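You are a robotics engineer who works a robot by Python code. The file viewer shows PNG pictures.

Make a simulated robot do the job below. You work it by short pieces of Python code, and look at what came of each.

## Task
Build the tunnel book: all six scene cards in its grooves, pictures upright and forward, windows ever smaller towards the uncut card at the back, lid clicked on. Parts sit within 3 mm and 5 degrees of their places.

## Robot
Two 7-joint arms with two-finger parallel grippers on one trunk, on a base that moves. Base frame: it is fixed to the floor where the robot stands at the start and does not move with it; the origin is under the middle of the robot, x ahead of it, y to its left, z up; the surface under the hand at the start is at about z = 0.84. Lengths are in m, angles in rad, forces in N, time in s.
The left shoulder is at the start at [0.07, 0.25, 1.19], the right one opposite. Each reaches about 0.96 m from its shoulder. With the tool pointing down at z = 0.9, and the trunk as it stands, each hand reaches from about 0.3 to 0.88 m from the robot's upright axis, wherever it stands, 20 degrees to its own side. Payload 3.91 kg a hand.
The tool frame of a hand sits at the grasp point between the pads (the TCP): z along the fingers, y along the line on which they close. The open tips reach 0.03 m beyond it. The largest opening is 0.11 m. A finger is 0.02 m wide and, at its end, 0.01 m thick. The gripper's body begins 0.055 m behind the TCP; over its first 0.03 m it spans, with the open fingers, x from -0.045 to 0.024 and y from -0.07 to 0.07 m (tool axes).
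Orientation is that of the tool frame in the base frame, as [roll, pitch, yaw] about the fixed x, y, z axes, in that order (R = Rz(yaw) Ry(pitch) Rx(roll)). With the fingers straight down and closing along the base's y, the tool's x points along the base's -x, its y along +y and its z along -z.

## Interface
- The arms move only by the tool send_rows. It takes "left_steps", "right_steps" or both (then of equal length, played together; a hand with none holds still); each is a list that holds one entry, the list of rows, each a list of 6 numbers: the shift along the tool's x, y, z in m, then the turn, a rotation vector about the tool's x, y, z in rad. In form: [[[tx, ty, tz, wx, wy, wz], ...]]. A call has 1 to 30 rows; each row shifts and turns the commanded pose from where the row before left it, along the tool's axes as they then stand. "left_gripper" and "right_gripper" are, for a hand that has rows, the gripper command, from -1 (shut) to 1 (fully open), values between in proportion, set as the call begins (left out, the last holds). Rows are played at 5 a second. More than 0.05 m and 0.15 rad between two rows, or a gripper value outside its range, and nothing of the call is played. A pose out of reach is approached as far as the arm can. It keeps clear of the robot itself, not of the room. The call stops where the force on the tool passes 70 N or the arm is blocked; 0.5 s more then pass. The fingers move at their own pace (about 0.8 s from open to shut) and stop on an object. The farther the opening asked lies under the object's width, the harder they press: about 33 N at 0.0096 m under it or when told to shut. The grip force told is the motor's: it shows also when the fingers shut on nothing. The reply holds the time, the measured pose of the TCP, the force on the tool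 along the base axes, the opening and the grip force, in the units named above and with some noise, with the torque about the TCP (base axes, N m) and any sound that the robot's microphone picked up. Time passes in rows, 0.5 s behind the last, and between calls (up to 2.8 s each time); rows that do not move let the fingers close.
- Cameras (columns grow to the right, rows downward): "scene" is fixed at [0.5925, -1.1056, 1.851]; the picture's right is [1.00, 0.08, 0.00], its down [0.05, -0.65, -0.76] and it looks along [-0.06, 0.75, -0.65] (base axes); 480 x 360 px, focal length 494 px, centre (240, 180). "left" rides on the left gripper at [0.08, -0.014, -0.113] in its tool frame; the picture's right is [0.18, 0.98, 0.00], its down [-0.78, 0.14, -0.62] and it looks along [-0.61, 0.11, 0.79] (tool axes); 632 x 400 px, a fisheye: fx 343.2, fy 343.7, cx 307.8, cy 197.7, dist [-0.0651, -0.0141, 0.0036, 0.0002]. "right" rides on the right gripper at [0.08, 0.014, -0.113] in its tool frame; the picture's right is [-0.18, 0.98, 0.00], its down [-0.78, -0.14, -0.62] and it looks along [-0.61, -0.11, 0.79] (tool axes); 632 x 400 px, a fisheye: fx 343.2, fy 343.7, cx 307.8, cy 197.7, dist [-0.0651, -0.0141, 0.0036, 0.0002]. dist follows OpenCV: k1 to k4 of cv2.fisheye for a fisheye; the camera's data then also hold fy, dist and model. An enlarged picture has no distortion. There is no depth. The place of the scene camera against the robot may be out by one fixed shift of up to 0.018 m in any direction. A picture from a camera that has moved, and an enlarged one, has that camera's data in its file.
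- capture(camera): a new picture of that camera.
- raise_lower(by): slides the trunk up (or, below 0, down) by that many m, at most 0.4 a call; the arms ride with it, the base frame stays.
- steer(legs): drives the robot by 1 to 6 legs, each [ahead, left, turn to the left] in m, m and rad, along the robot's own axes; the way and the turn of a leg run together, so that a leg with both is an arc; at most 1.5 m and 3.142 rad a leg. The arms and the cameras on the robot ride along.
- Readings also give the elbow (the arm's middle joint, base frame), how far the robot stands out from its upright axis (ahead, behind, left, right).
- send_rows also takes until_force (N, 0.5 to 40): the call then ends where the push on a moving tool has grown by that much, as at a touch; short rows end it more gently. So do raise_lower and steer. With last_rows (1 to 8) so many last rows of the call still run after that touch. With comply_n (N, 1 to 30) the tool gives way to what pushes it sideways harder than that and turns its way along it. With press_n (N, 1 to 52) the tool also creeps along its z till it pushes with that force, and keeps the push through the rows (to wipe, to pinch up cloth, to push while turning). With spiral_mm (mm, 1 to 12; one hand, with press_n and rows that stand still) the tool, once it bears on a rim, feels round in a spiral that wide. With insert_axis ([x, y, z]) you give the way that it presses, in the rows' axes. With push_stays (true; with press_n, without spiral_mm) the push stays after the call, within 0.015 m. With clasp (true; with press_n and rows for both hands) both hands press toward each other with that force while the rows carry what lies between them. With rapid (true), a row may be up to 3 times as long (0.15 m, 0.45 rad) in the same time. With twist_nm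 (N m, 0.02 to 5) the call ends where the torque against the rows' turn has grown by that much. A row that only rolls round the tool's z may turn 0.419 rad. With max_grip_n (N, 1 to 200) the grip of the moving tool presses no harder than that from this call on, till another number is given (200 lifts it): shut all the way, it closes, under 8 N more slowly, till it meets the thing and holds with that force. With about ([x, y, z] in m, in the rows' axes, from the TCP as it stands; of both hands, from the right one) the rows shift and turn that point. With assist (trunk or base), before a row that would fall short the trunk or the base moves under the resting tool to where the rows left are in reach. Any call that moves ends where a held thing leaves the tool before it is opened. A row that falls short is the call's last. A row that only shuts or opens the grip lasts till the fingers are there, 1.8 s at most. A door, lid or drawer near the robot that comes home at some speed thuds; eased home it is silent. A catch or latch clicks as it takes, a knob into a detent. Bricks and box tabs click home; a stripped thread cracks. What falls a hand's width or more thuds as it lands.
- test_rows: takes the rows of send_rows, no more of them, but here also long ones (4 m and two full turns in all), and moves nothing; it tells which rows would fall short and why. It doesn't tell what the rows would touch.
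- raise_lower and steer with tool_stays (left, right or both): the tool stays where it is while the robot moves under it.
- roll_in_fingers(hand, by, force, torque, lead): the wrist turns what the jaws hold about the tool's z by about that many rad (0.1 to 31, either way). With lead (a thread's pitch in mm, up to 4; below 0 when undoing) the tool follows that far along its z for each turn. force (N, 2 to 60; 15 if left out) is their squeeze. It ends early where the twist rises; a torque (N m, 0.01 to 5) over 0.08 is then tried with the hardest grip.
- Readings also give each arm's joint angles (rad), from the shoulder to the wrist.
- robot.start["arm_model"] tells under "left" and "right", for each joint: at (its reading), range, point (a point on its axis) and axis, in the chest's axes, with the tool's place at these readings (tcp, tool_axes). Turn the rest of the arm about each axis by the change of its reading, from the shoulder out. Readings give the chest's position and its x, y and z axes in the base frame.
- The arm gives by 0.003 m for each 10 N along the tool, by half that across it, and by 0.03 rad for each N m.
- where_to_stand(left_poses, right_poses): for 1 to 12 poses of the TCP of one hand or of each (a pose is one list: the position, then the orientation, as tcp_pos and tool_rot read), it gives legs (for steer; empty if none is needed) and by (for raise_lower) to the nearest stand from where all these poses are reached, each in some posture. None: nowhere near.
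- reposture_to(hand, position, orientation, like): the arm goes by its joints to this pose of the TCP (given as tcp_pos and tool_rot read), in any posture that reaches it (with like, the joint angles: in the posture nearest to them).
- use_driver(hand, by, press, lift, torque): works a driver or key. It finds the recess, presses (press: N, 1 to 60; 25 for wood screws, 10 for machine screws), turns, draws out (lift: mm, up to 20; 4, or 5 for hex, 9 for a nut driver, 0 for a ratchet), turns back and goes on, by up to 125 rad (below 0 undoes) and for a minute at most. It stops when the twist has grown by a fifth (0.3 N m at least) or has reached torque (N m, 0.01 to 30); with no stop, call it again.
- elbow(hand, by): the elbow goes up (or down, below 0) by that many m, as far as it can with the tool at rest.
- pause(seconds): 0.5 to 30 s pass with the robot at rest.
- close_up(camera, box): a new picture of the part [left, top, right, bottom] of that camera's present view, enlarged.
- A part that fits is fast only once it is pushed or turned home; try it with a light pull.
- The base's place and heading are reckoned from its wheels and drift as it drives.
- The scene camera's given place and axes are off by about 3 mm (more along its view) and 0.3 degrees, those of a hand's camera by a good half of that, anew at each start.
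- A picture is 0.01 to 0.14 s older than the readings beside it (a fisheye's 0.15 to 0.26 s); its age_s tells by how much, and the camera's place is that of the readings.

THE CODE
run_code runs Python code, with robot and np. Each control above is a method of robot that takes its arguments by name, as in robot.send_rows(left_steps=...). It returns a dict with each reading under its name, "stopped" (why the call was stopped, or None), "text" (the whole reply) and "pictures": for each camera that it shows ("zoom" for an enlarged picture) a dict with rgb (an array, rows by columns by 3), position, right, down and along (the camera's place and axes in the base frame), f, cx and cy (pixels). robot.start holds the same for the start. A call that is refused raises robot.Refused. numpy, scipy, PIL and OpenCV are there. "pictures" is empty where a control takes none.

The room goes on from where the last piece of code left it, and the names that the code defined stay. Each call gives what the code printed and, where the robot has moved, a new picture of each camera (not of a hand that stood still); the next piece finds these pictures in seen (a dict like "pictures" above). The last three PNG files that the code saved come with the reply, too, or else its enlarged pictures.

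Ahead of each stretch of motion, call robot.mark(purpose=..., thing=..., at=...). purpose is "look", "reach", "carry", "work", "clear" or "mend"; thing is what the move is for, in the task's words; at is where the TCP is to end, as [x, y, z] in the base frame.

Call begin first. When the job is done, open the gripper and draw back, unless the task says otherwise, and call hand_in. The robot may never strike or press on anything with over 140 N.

Request:
begin()

```text
The code runs in /workdir/runs/start0.
time_s: 0.0
left_tcp_pos: [0.5058, 0.2789, 1.1282]
left_tool_rot: [3.14, -0.002, -3.141]
left_ft_force: [-0.4, 0.6, -0.2]
left_ft_torque: [-0.05, 0.01, -0.03]
left_finger_gap: 0.1097
left_gripper_force: 0.0
left_joint angles: [1.408, 0.93, -0.998, 1.998, 1.665, -2.011, 1.059]
left_elbow: [0.3209, 0.562, 1.1592]
right_tcp_pos: [0.4468, -0.2272, 1.1656]
right_tool_rot: [-3.141, -0.002, -3.141]
right_ft_force: [-0.1, -0.3, 0.3]
right_ft_torque: [0.02, 0.02, -0.02]
right_finger_gap: 0.1097
right_gripper_force: 0.0
right_joint angles: [1.55, 0.871, -1.037, 2.133, -1.292, 2.011, -1.82]
right_elbow: [0.3425, -0.5444, 1.193]
trunk travel left (down, up): [-0.625, 0.315]
robot x, y, heading: [-0.003, 0.0012, -0.001]
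stands out: [0.561, 0.29, 0.645, 0.625]
chest position: [0.004, -0.0005, 1.1897]
chest axes: [[1.0, 0.0, -0.0036], [0.0, 1.0, -0.0001], [0.0036, 0.0001, 1.0]]
at 0 s; pictures: scene, right, left
```

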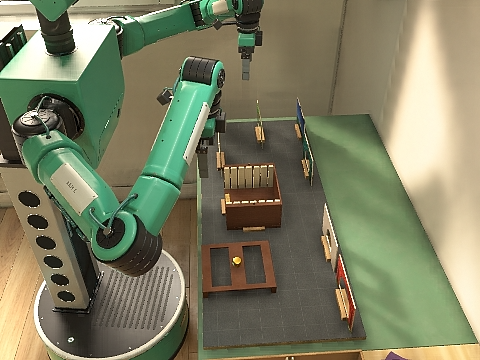

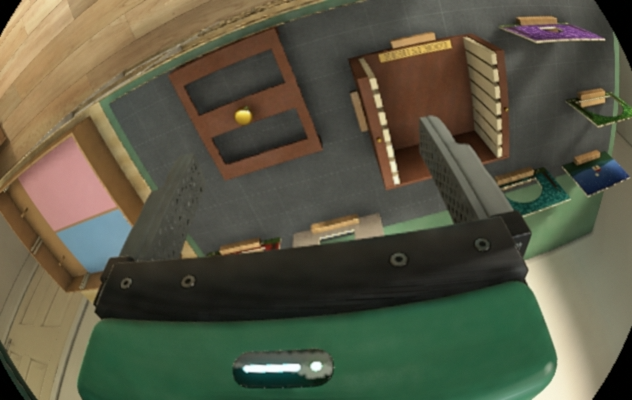

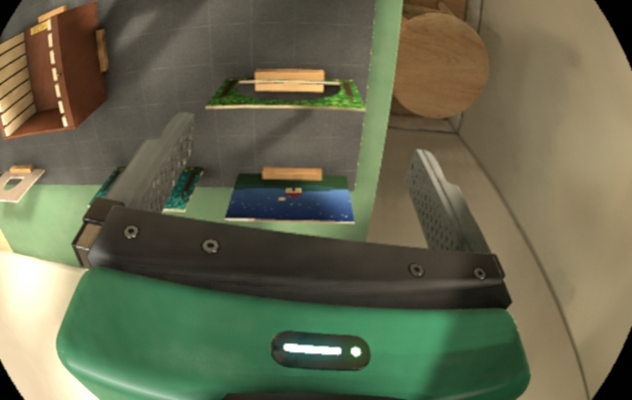

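```python
import cv2, json
from PIL import Image
print(robot.start.keys())
for k,v in robot.start['pictures'].items():
    print(k,{a:(b if a!='rgb' else b.shape) for a,b in v.items()})
print(robot.start['arm_model'])
def save(p,name,scale=1):
    im=Image.fromarray(p['rgb'] if isinstance(p,dict) else p)
    if scale!=1: im=im.resize((int(im.width*scale),int(im.height*scale)),Image.LANCZOS)
    im.save(name)
r=robot.close_up(camera='scene',box=[190,80,390,230]); z1=r['pictures']['zoom']; print(r['text'])
print({a:(b if a!='rgb' else b.shape) for a,b in z1.items()})
r=robot.close_up(camera='scene',box=[190,200,390,350]); z2=r['pictures']['zoom']
save(z1,'a.png');save(z2,'b.png')
```

```text
dict_keys(['stopped', 'text', 'time_s', 'left_tcp_pos', 'left_tool_rot', 'left_ft_force', 'left_ft_torque', 'left_finger_gap', 'left_gripper_force', 'left_joint angles', 'left_elbow', 'right_tcp_pos', 'right_tool_rot', 'right_ft_force', 'right_ft_torque', 'right_finger_gap', 'right_gripper_force', 'right_joint angles', 'right_elbow', 'trunk travel left (down, up)', 'robot x, y, heading', 'stands out', 'chest position', 'chest axes', 'pictures', 'arm_model'])
scene {'position': array([ 0.5925, -1.1056,  1.851 ]), 'right': array([0.9971, 0.0758, 0.    ]), 'down': array([ 0.0496, -0.6525, -0.7561]), 'along': array([-0.0573,  0.754 , -0.6544]), 'f': 494.5, 'cx': 240.0, 'cy': 180.0, 'age_s': 0.087, 'rgb': (360, 480, 3)}
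right {'position': array([ 0.3662, -0.2126,  1.278 ]), 'right': array([ 1.779e-01,  9.840e-01, -3.000e-04]), 'down': array([ 0.777 , -0.1403,  0.6137]), 'along': array([ 0.6039, -0.1094, -0.7894]), 'f': 343.2, 'cx': 307.8, 'cy': 197.7, 'fy': 343.7, 'dist': array([-0.0651, -0.0141,  0.0036,  0.0002]), 'model': 'fisheye', 'age_s': 0.175, 'rgb': (400, 632, 3)}
left {'position': array([0.4274, 0.2657, 1.2409]), 'right': array([-1.779e-01,  9.840e-01, -1.000e-04]), 'down': array([0.7763, 0.1403, 0.6146]), 'along': array([ 0.6049,  0.1092, -0.7889]), 'f': 343.2, 'cx': 307.8, 'cy': 197.7, 'fy': 343.7, 'dist': array([-0.0651, -0.0141,  0.0036,  0.0002]), 'model': 'fisheye', 'age_s': 0.215, 'rgb': (400, 632, 3)}
{'left': {'at': [1.40761, 0.93061, -0.99868, 1.99753, 1.66539, -2.01062, 1.05976], 'range': [[-1.15192, 2.96706], [-0.40143, 2.56563], [-2.56563, 2.56563], [0.03491, 2.51327], [-2.86234, 2.86234], [-2.00713, 2.00713], [-3.00197, 3.00197]], 'point': [[0.0657, 0.1742, 0.0006], [0.0657, 0.2498, 0.0006], [0.1365, 0.3461, -0.0108], [0.3167, 0.5606, -0.0288], [0.3857, 0.4776, 0.0238], [0.4965, 0.2791, 0.1315], [0.4968, 0.2791, 0.0765]], 'axis': [[0.0, -1.0, -0.0001], [0.1589, -0.0001, 0.9873], [-0.5897, -0.802, 0.0948], [0.2952, -0.3233, -0.8991], [-0.4402, 0.7892, -0.4283], [-0.8721, -0.4894, -0.0053], [-0.006, -0.0002, 1.0]], 'slides': [False, False, False, False, False, False, False], 'tcp': [0.4976, 0.2791, -0.0585], 'tool_axes': [[-1.0, -0.0004, -0.006], [-0.0004, 1.0, 0.0002], [0.006, 0.0002, -1.0]]}, 'right': {'at': [1.5502, 0.8704, -1.0376, 2.13244, -1.29119, 2.00992, -1.8209], 'range': [[-1.15192, 2.96706], [-0.40143, 2.56563], [-2.56563, 2.56563], [0.03491, 2.51327], [-2.86234, 2.86234], [-2.00713, 2.00713], [-3.00197, 3.00197]], 'point': [[0.0657, -0.1746, 0.0005], [0.0657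, -0.2502, 0.0005], [0.1431, -0.3419, -0.0008], [0.3369, -0.5449, 0.006], [0.3811, -0.4481, 0.0617], [0.4368, -0.2275, 0.169], [0.4371, -0.2275, 0.114]], 'axis': [[0.0, -1.0, -0.0001], [-0.0171, 0.0001, -0.9999], [0.6445, -0.7646, -0.0111], [-0.3739, -0.3278, 0.8676], [0.2213, 0.8769, 0.4266], [-0.9689, 0.2474, -0.006], [0.0062, 0.0, -1.0]], 'slides': [False, False, False, False, False, False, False], 'tcp': [0.4379, -0.2274, -0.021], 'tool_axes': [[-1.0, 0.0, -0.0062], [0.0, 1.0, 0.0], [0.0062, 0.0, -1.0]]}}
2.40 times; it has an f, cx and cy of its own
{'position': array([ 0.5925, -1.1056,  1.851 ]), 'right': array([0.9971, 0.0758, 0.    ]), 'down': array([ 0.0496, -0.6525, -0.7561]), 'along': array([-0.0573,  0.754 , -0.6544]), 'f': 1186.9, 'cx': 120.0, 'cy': 240.0, 'age_s': 0.087, 'rgb': (360, 480, 3)}
at 0 s; pictures: a.png, b.png
```

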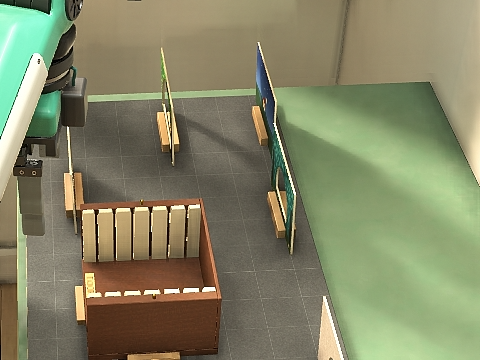

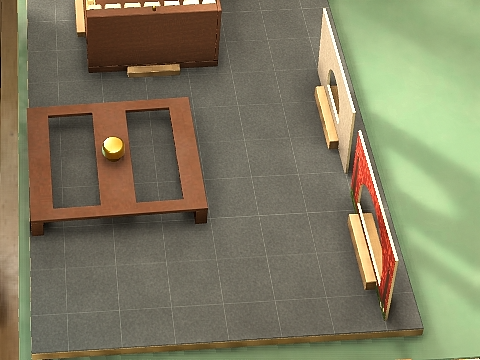

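```python
def zoom(cam,box,name=None,scale=1):
    r=robot.close_up(camera=cam,box=box); z=r['pictures']['zoom']
    if name: save(z,name,scale)
    return z
zs_box=zoom('scene',[210,152,300,240],'a.png',2)
zr_box=zoom('right',[330,20,530,200],'b.png',2)
zr_lid=zoom('right',[150,15,350,195],'c.png',2)
for z in (zs_box,zr_box,zr_lid): print({a:(b if a!='rgb' else b.shape) for a,b in z.items()})
```

```text
{'position': array([ 0.5925, -1.1056,  1.851 ]), 'right': array([0.9971, 0.0758, 0.    ]), 'down': array([ 0.0496, -0.6525, -0.7561]), 'along': array([-0.0573,  0.754 , -0.6544]), 'f': 2023.1, 'cx': 178.6, 'cy': 114.5, 'age_s': 0.087, 'rgb': (360, 480, 3)}
{'position': array([ 0.3662, -0.2126,  1.278 ]), 'right': array([ 1.779e-01,  9.840e-01, -3.000e-04]), 'down': array([ 0.777 , -0.1403,  0.6137]), 'along': array([ 0.6039, -0.1094, -0.7894]), 'f': 720.3, 'cx': -46.8, 'cy': 583.9, 'age_s': 0.175, 'rgb': (632, 632, 3)}
{'position': array([ 0.3662, -0.2126,  1.278 ]), 'right': array([ 1.779e-01,  9.840e-01, -3.000e-04]), 'down': array([ 0.777 , -0.1403,  0.6137]), 'along': array([ 0.6039, -0.1094, -0.7894]), 'f': 869.5, 'cx': 509.4, 'cy': 614.0, 'age_s': 0.175, 'rgb': (632, 632, 3)}
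at 0 s; pictures: a.png, b.png, c.png
```

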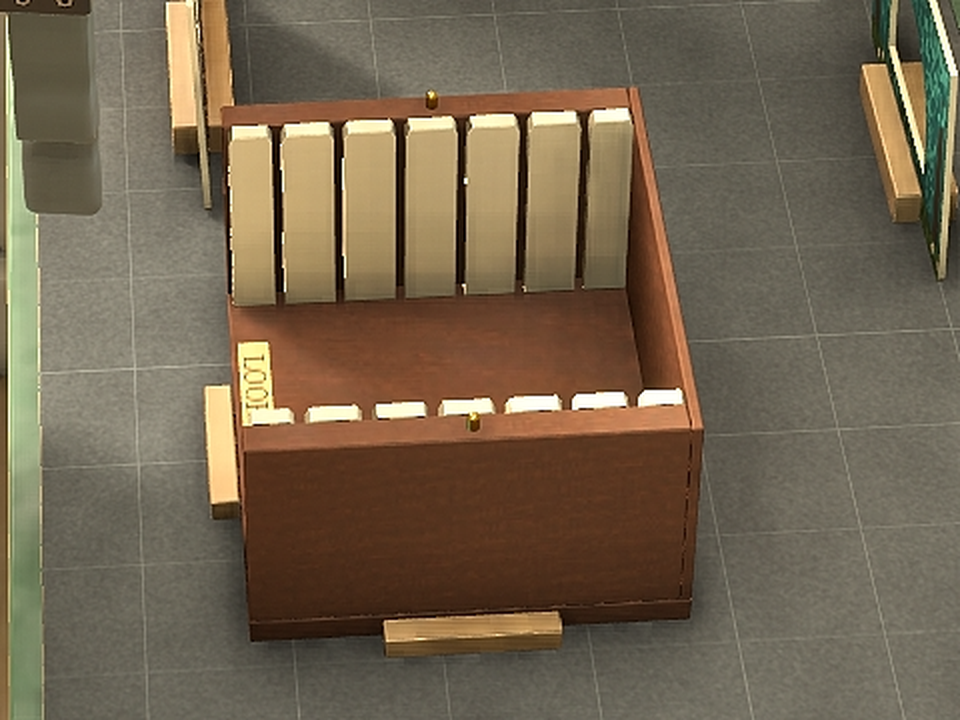

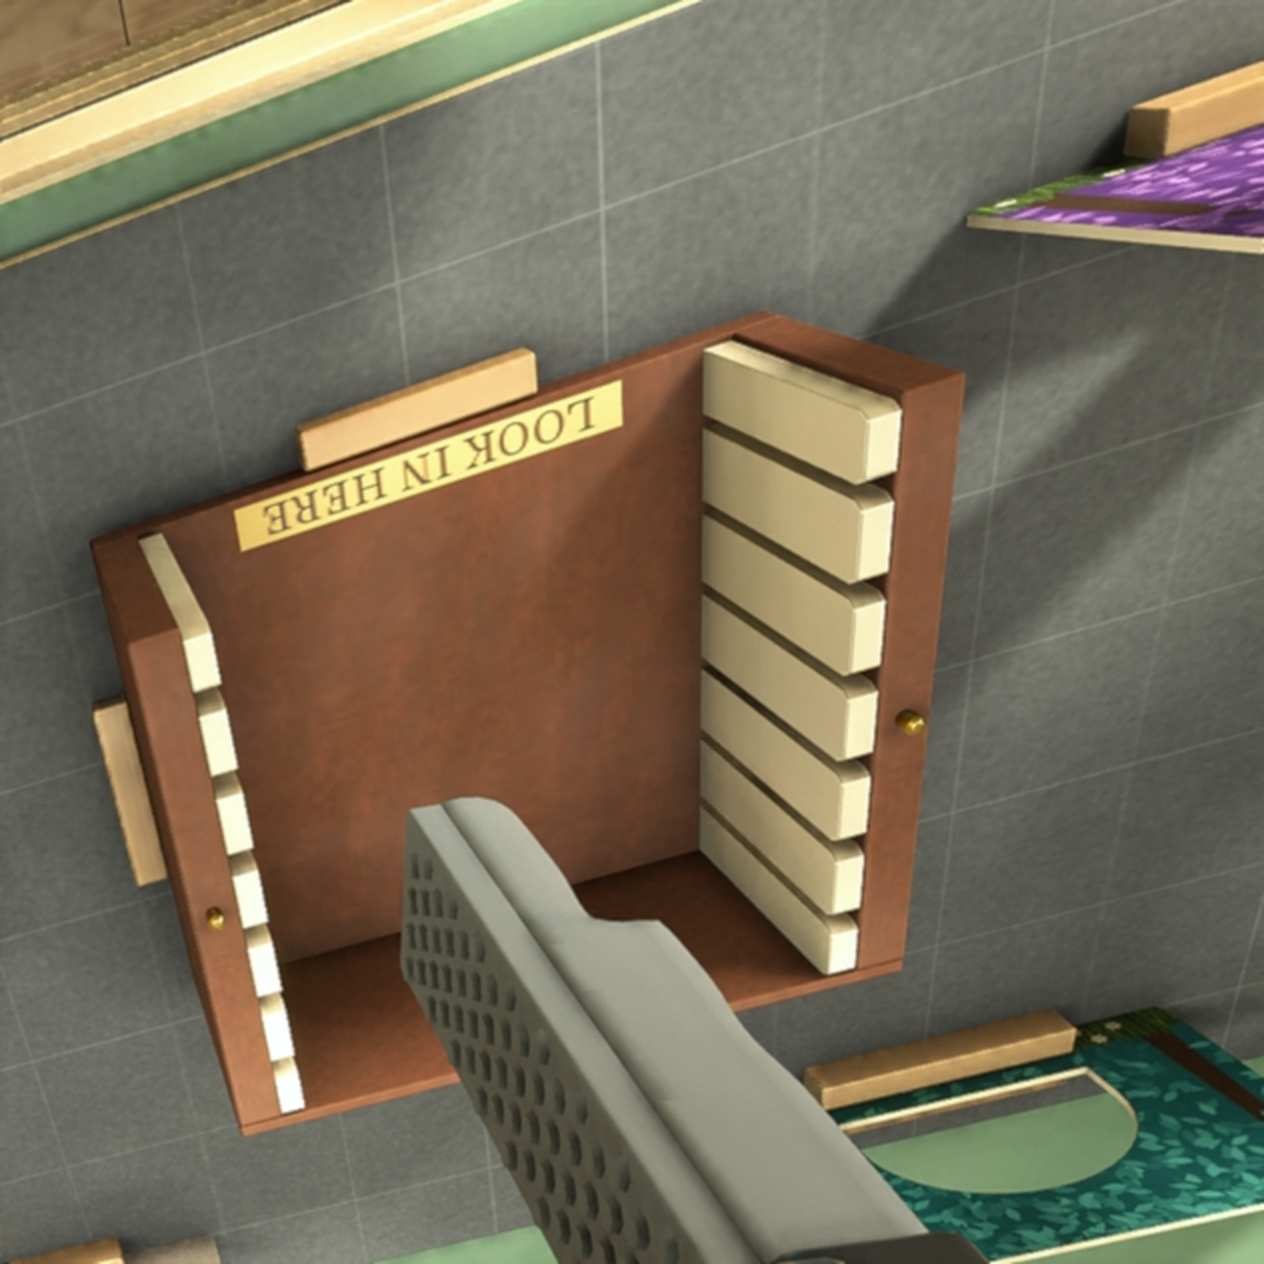

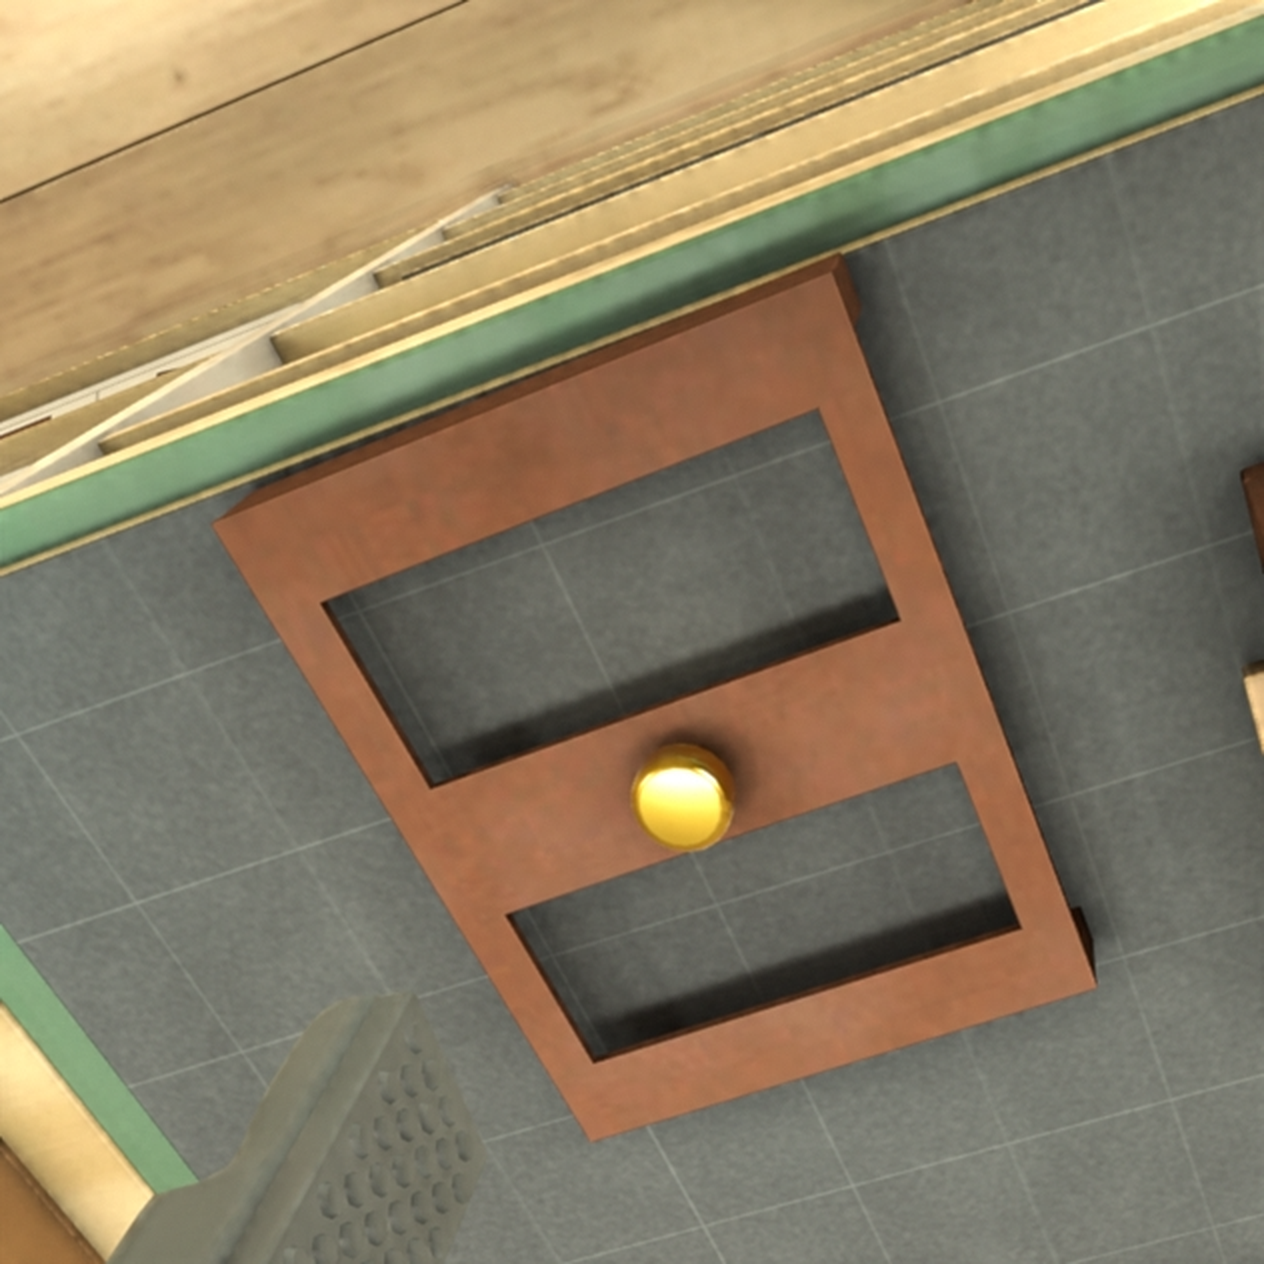

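```python
zl_a=zoom('left',[190,40,390,240],'a.png',2)
zr_c=zoom('right',[480,0,632,230],'b.png',2)
zr_d=zoom('right',[200,180,400,280],'c.png',2)
for z in (zl_a,zr_c,zr_d): print({a:(b if a!='rgb' else b.shape) for a,b in z.items()})
```

```text
{'position': array([0.4274, 0.2657, 1.2409]), 'right': array([-1.779e-01,  9.840e-01, -1.000e-04]), 'down': array([0.7763, 0.1403, 0.6146]), 'along': array([ 0.6049,  0.1092, -0.7889]), 'f': 945.6, 'cx': 376.7, 'cy': 506.2, 'age_s': 0.215, 'rgb': (632, 632, 3)}
{'position': array([ 0.3662, -0.2126,  1.278 ]), 'right': array([ 1.779e-01,  9.840e-01, -3.000e-04]), 'down': array([ 0.777 , -0.1403,  0.6137]), 'along': array([ 0.6039, -0.1094, -0.7894]), 'f': 273.5, 'cx': 45.2, 'cy': 586.5, 'age_s': 0.175, 'rgb': (632, 632, 3)}
{'position': array([ 0.3662, -0.2126,  1.278 ]), 'right': array([ 1.779e-01,  9.840e-01, -3.000e-04]), 'down': array([ 0.777 , -0.1403,  0.6137]), 'along': array([ 0.6039, -0.1094, -0.7894]), 'f': 1020.6, 'cx': 342.3, 'cy': 212.8, 'age_s': 0.175, 'rgb': (632, 632, 3)}
at 0 s; pictures: a.png, b.png, c.png
```

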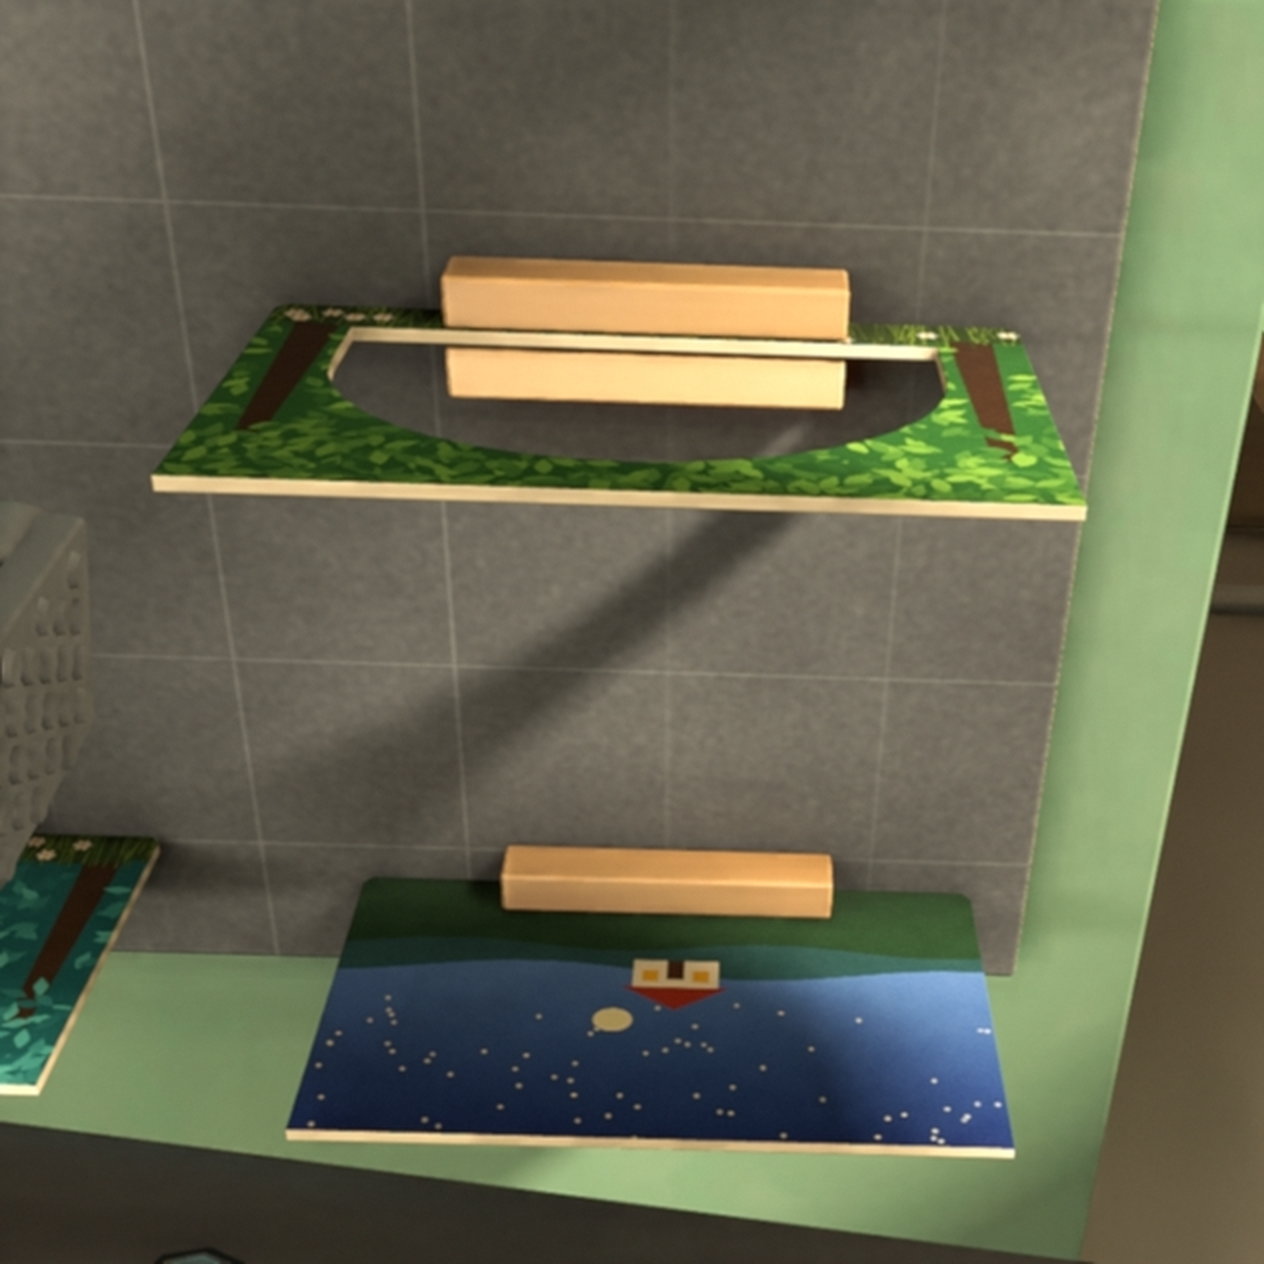

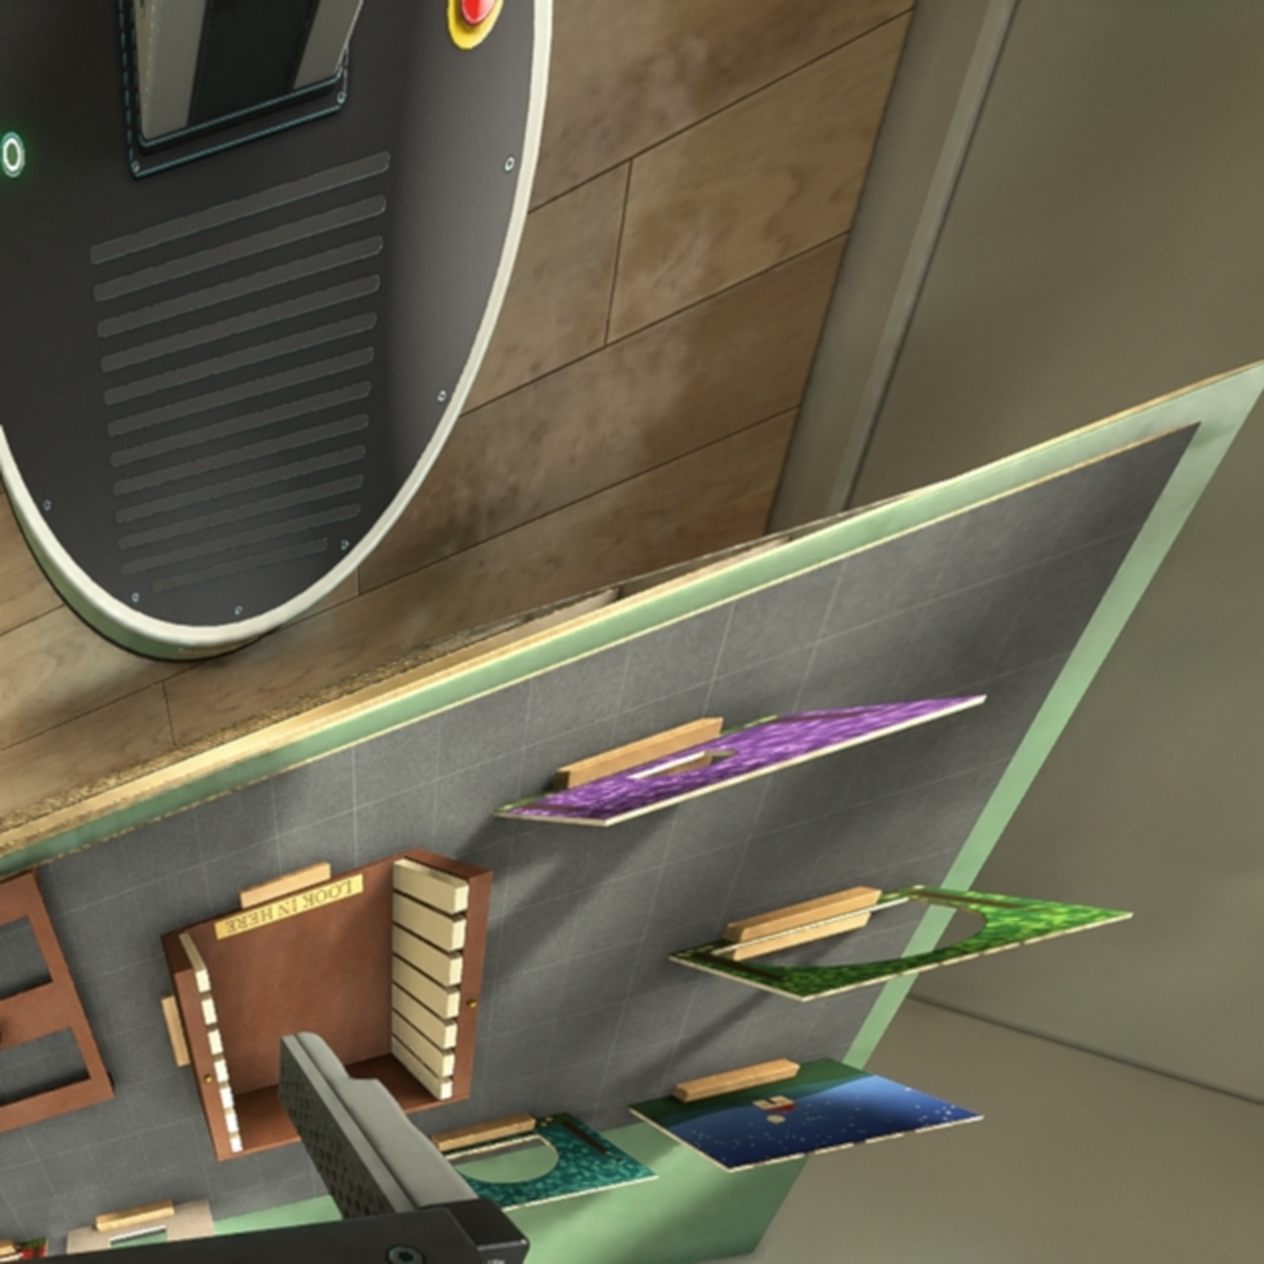

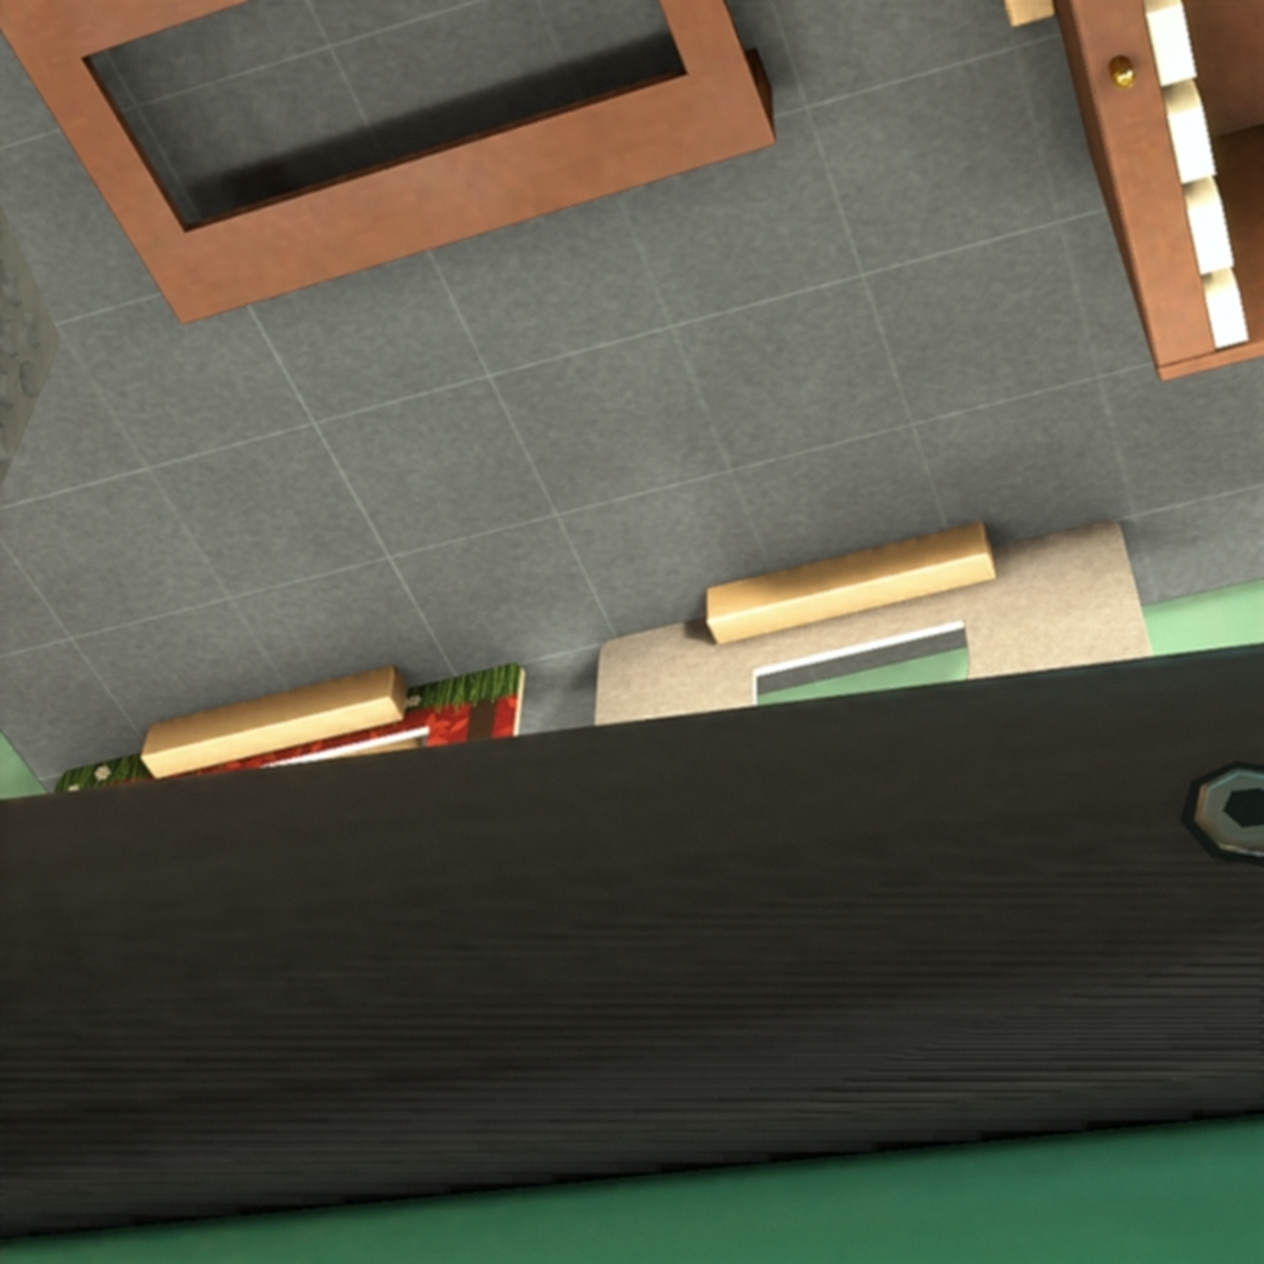

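```python
zs_red=zoom('scene',[305,250,385,340],'a.png',2.5)
zs_tan=zoom('scene',[295,195,375,280],'b.png',2.5)
zs_teal=zoom('scene',[265,92,355,192],'c.png',2.5)
for z in (zs_red,zs_tan,zs_teal): print({a:(b if a!='rgb' else b.shape) for a,b in z.items() if a in('f','cx','cy','rgb')})
```

```text
{'f': 1978.2, 'cx': -180.0, 'cy': -280.0, 'rgb': (360, 480, 3)}
{'f': 2094.5, 'cx': -162.4, 'cy': -63.5, 'rgb': (360, 480, 3)}
{'f': 1780.4, 'cx': -12.0, 'cy': 316.8, 'rgb': (360, 480, 3)}
at 0 s; pictures: a.png, b.png, c.png
```

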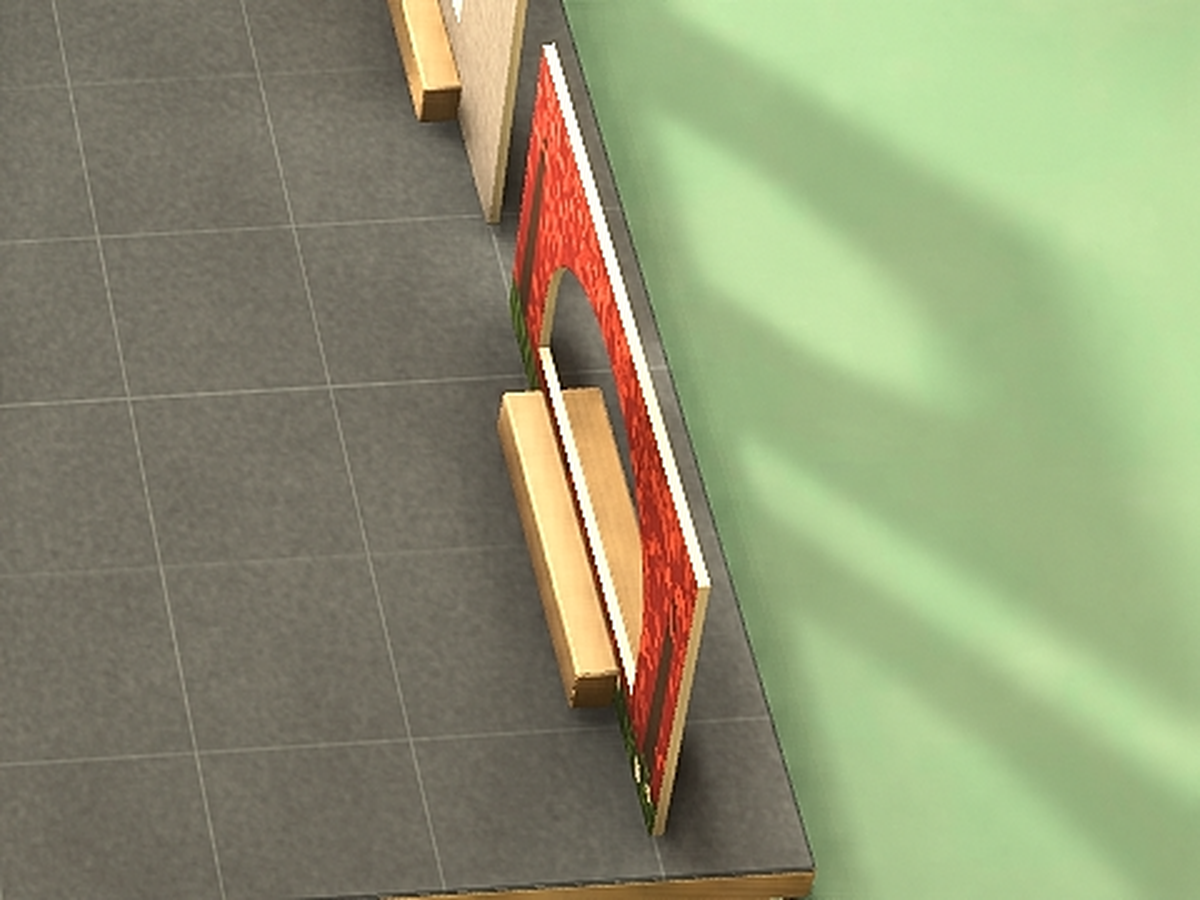

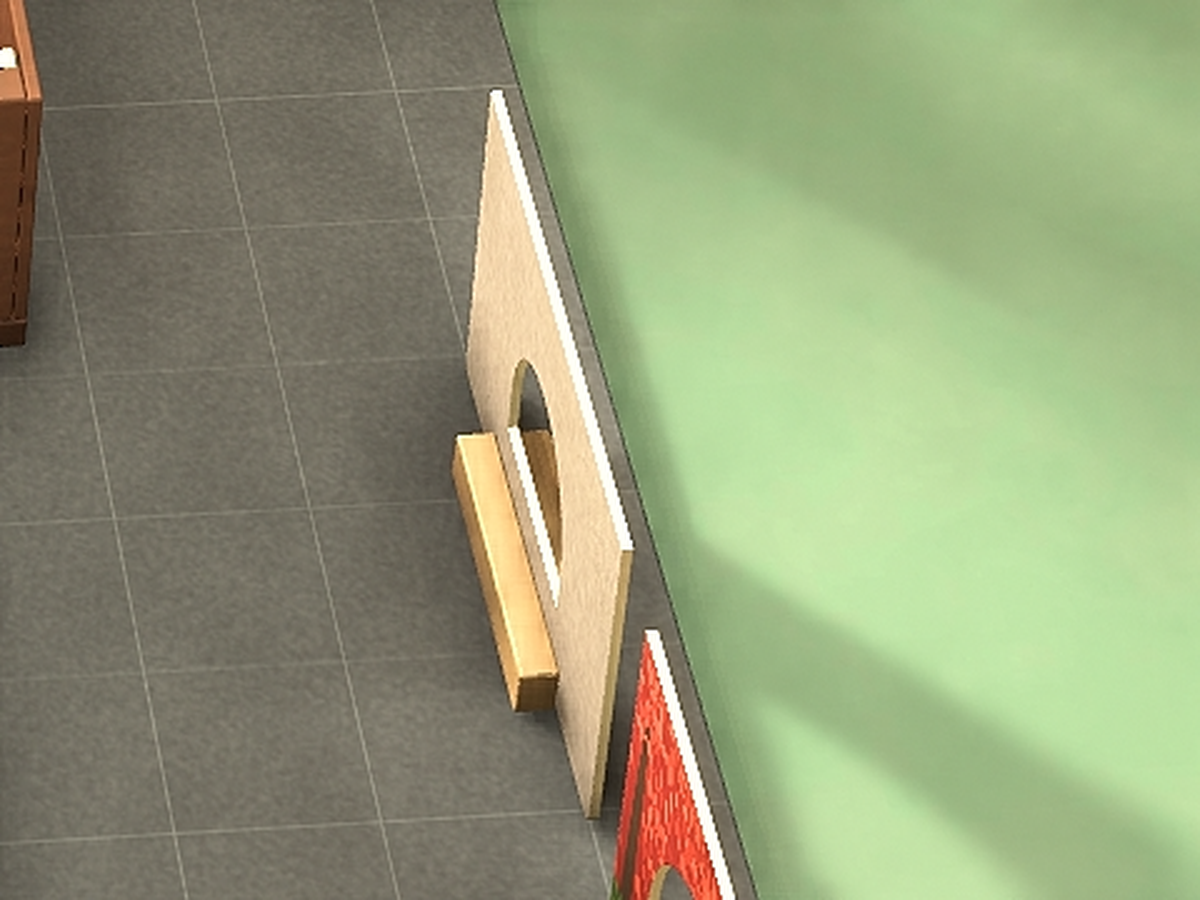

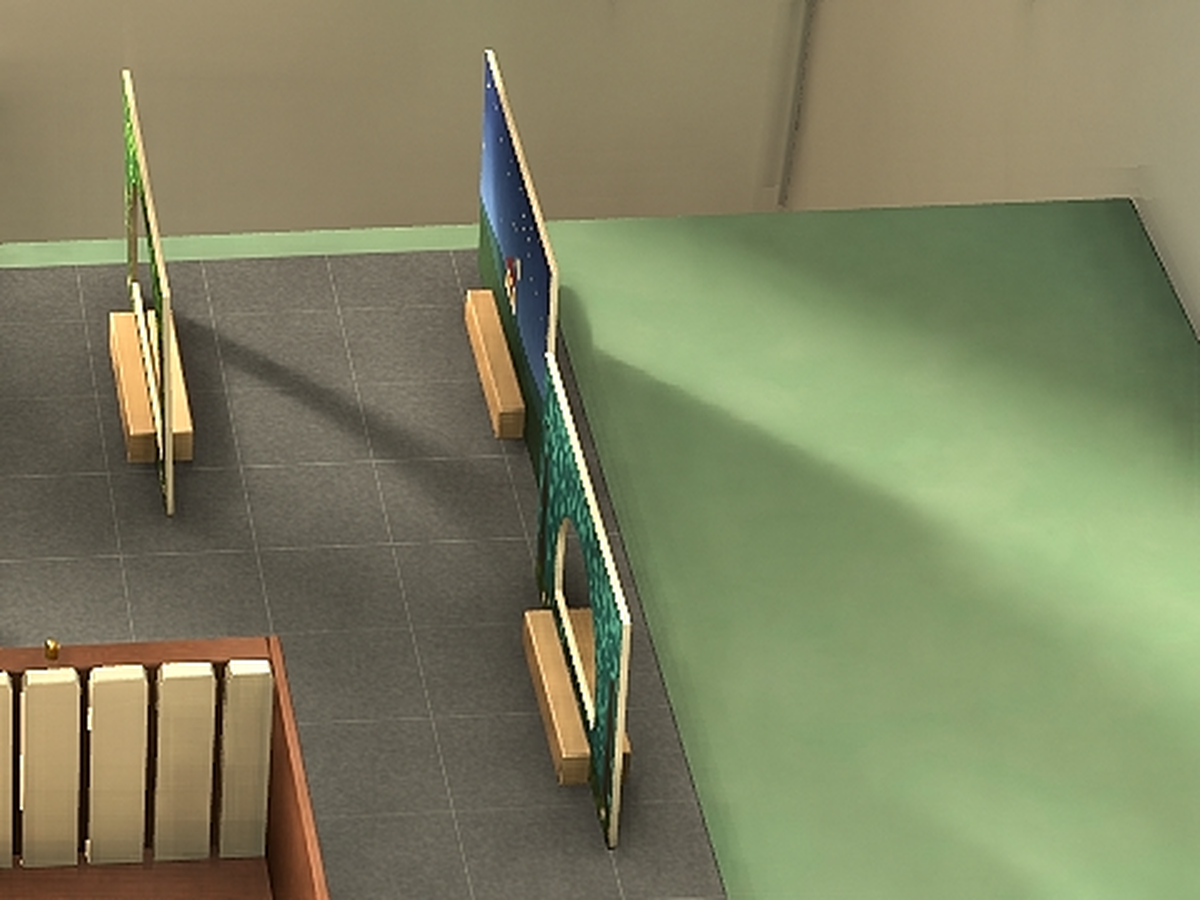

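```python
zs_green=zoom('scene',[205,95,285,180],'a.png',2.5)
zs_lid=zoom('scene',[195,230,285,300],'b.png',2.5)
zl_box=zoom('left',[0,0,215,215],'c.png',2)
for z in (zs_green,zs_lid,zl_box): print({a:(b if a!='rgb' else b.shape) for a,b in z.items() if a in('f','cx','cy','rgb')})
```

```text
{'f': 2094.5, 'cx': 218.8, 'cy': 360.0, 'rgb': (360, 480, 3)}
{'f': 2543.4, 'cx': 240.0, 'cy': -257.1, 'rgb': (360, 480, 3)}
{'f': 284.0, 'cx': 608.9, 'cy': 608.9, 'rgb': (632, 632, 3)}
at 0 s; pictures: a.png, b.png, c.png
```

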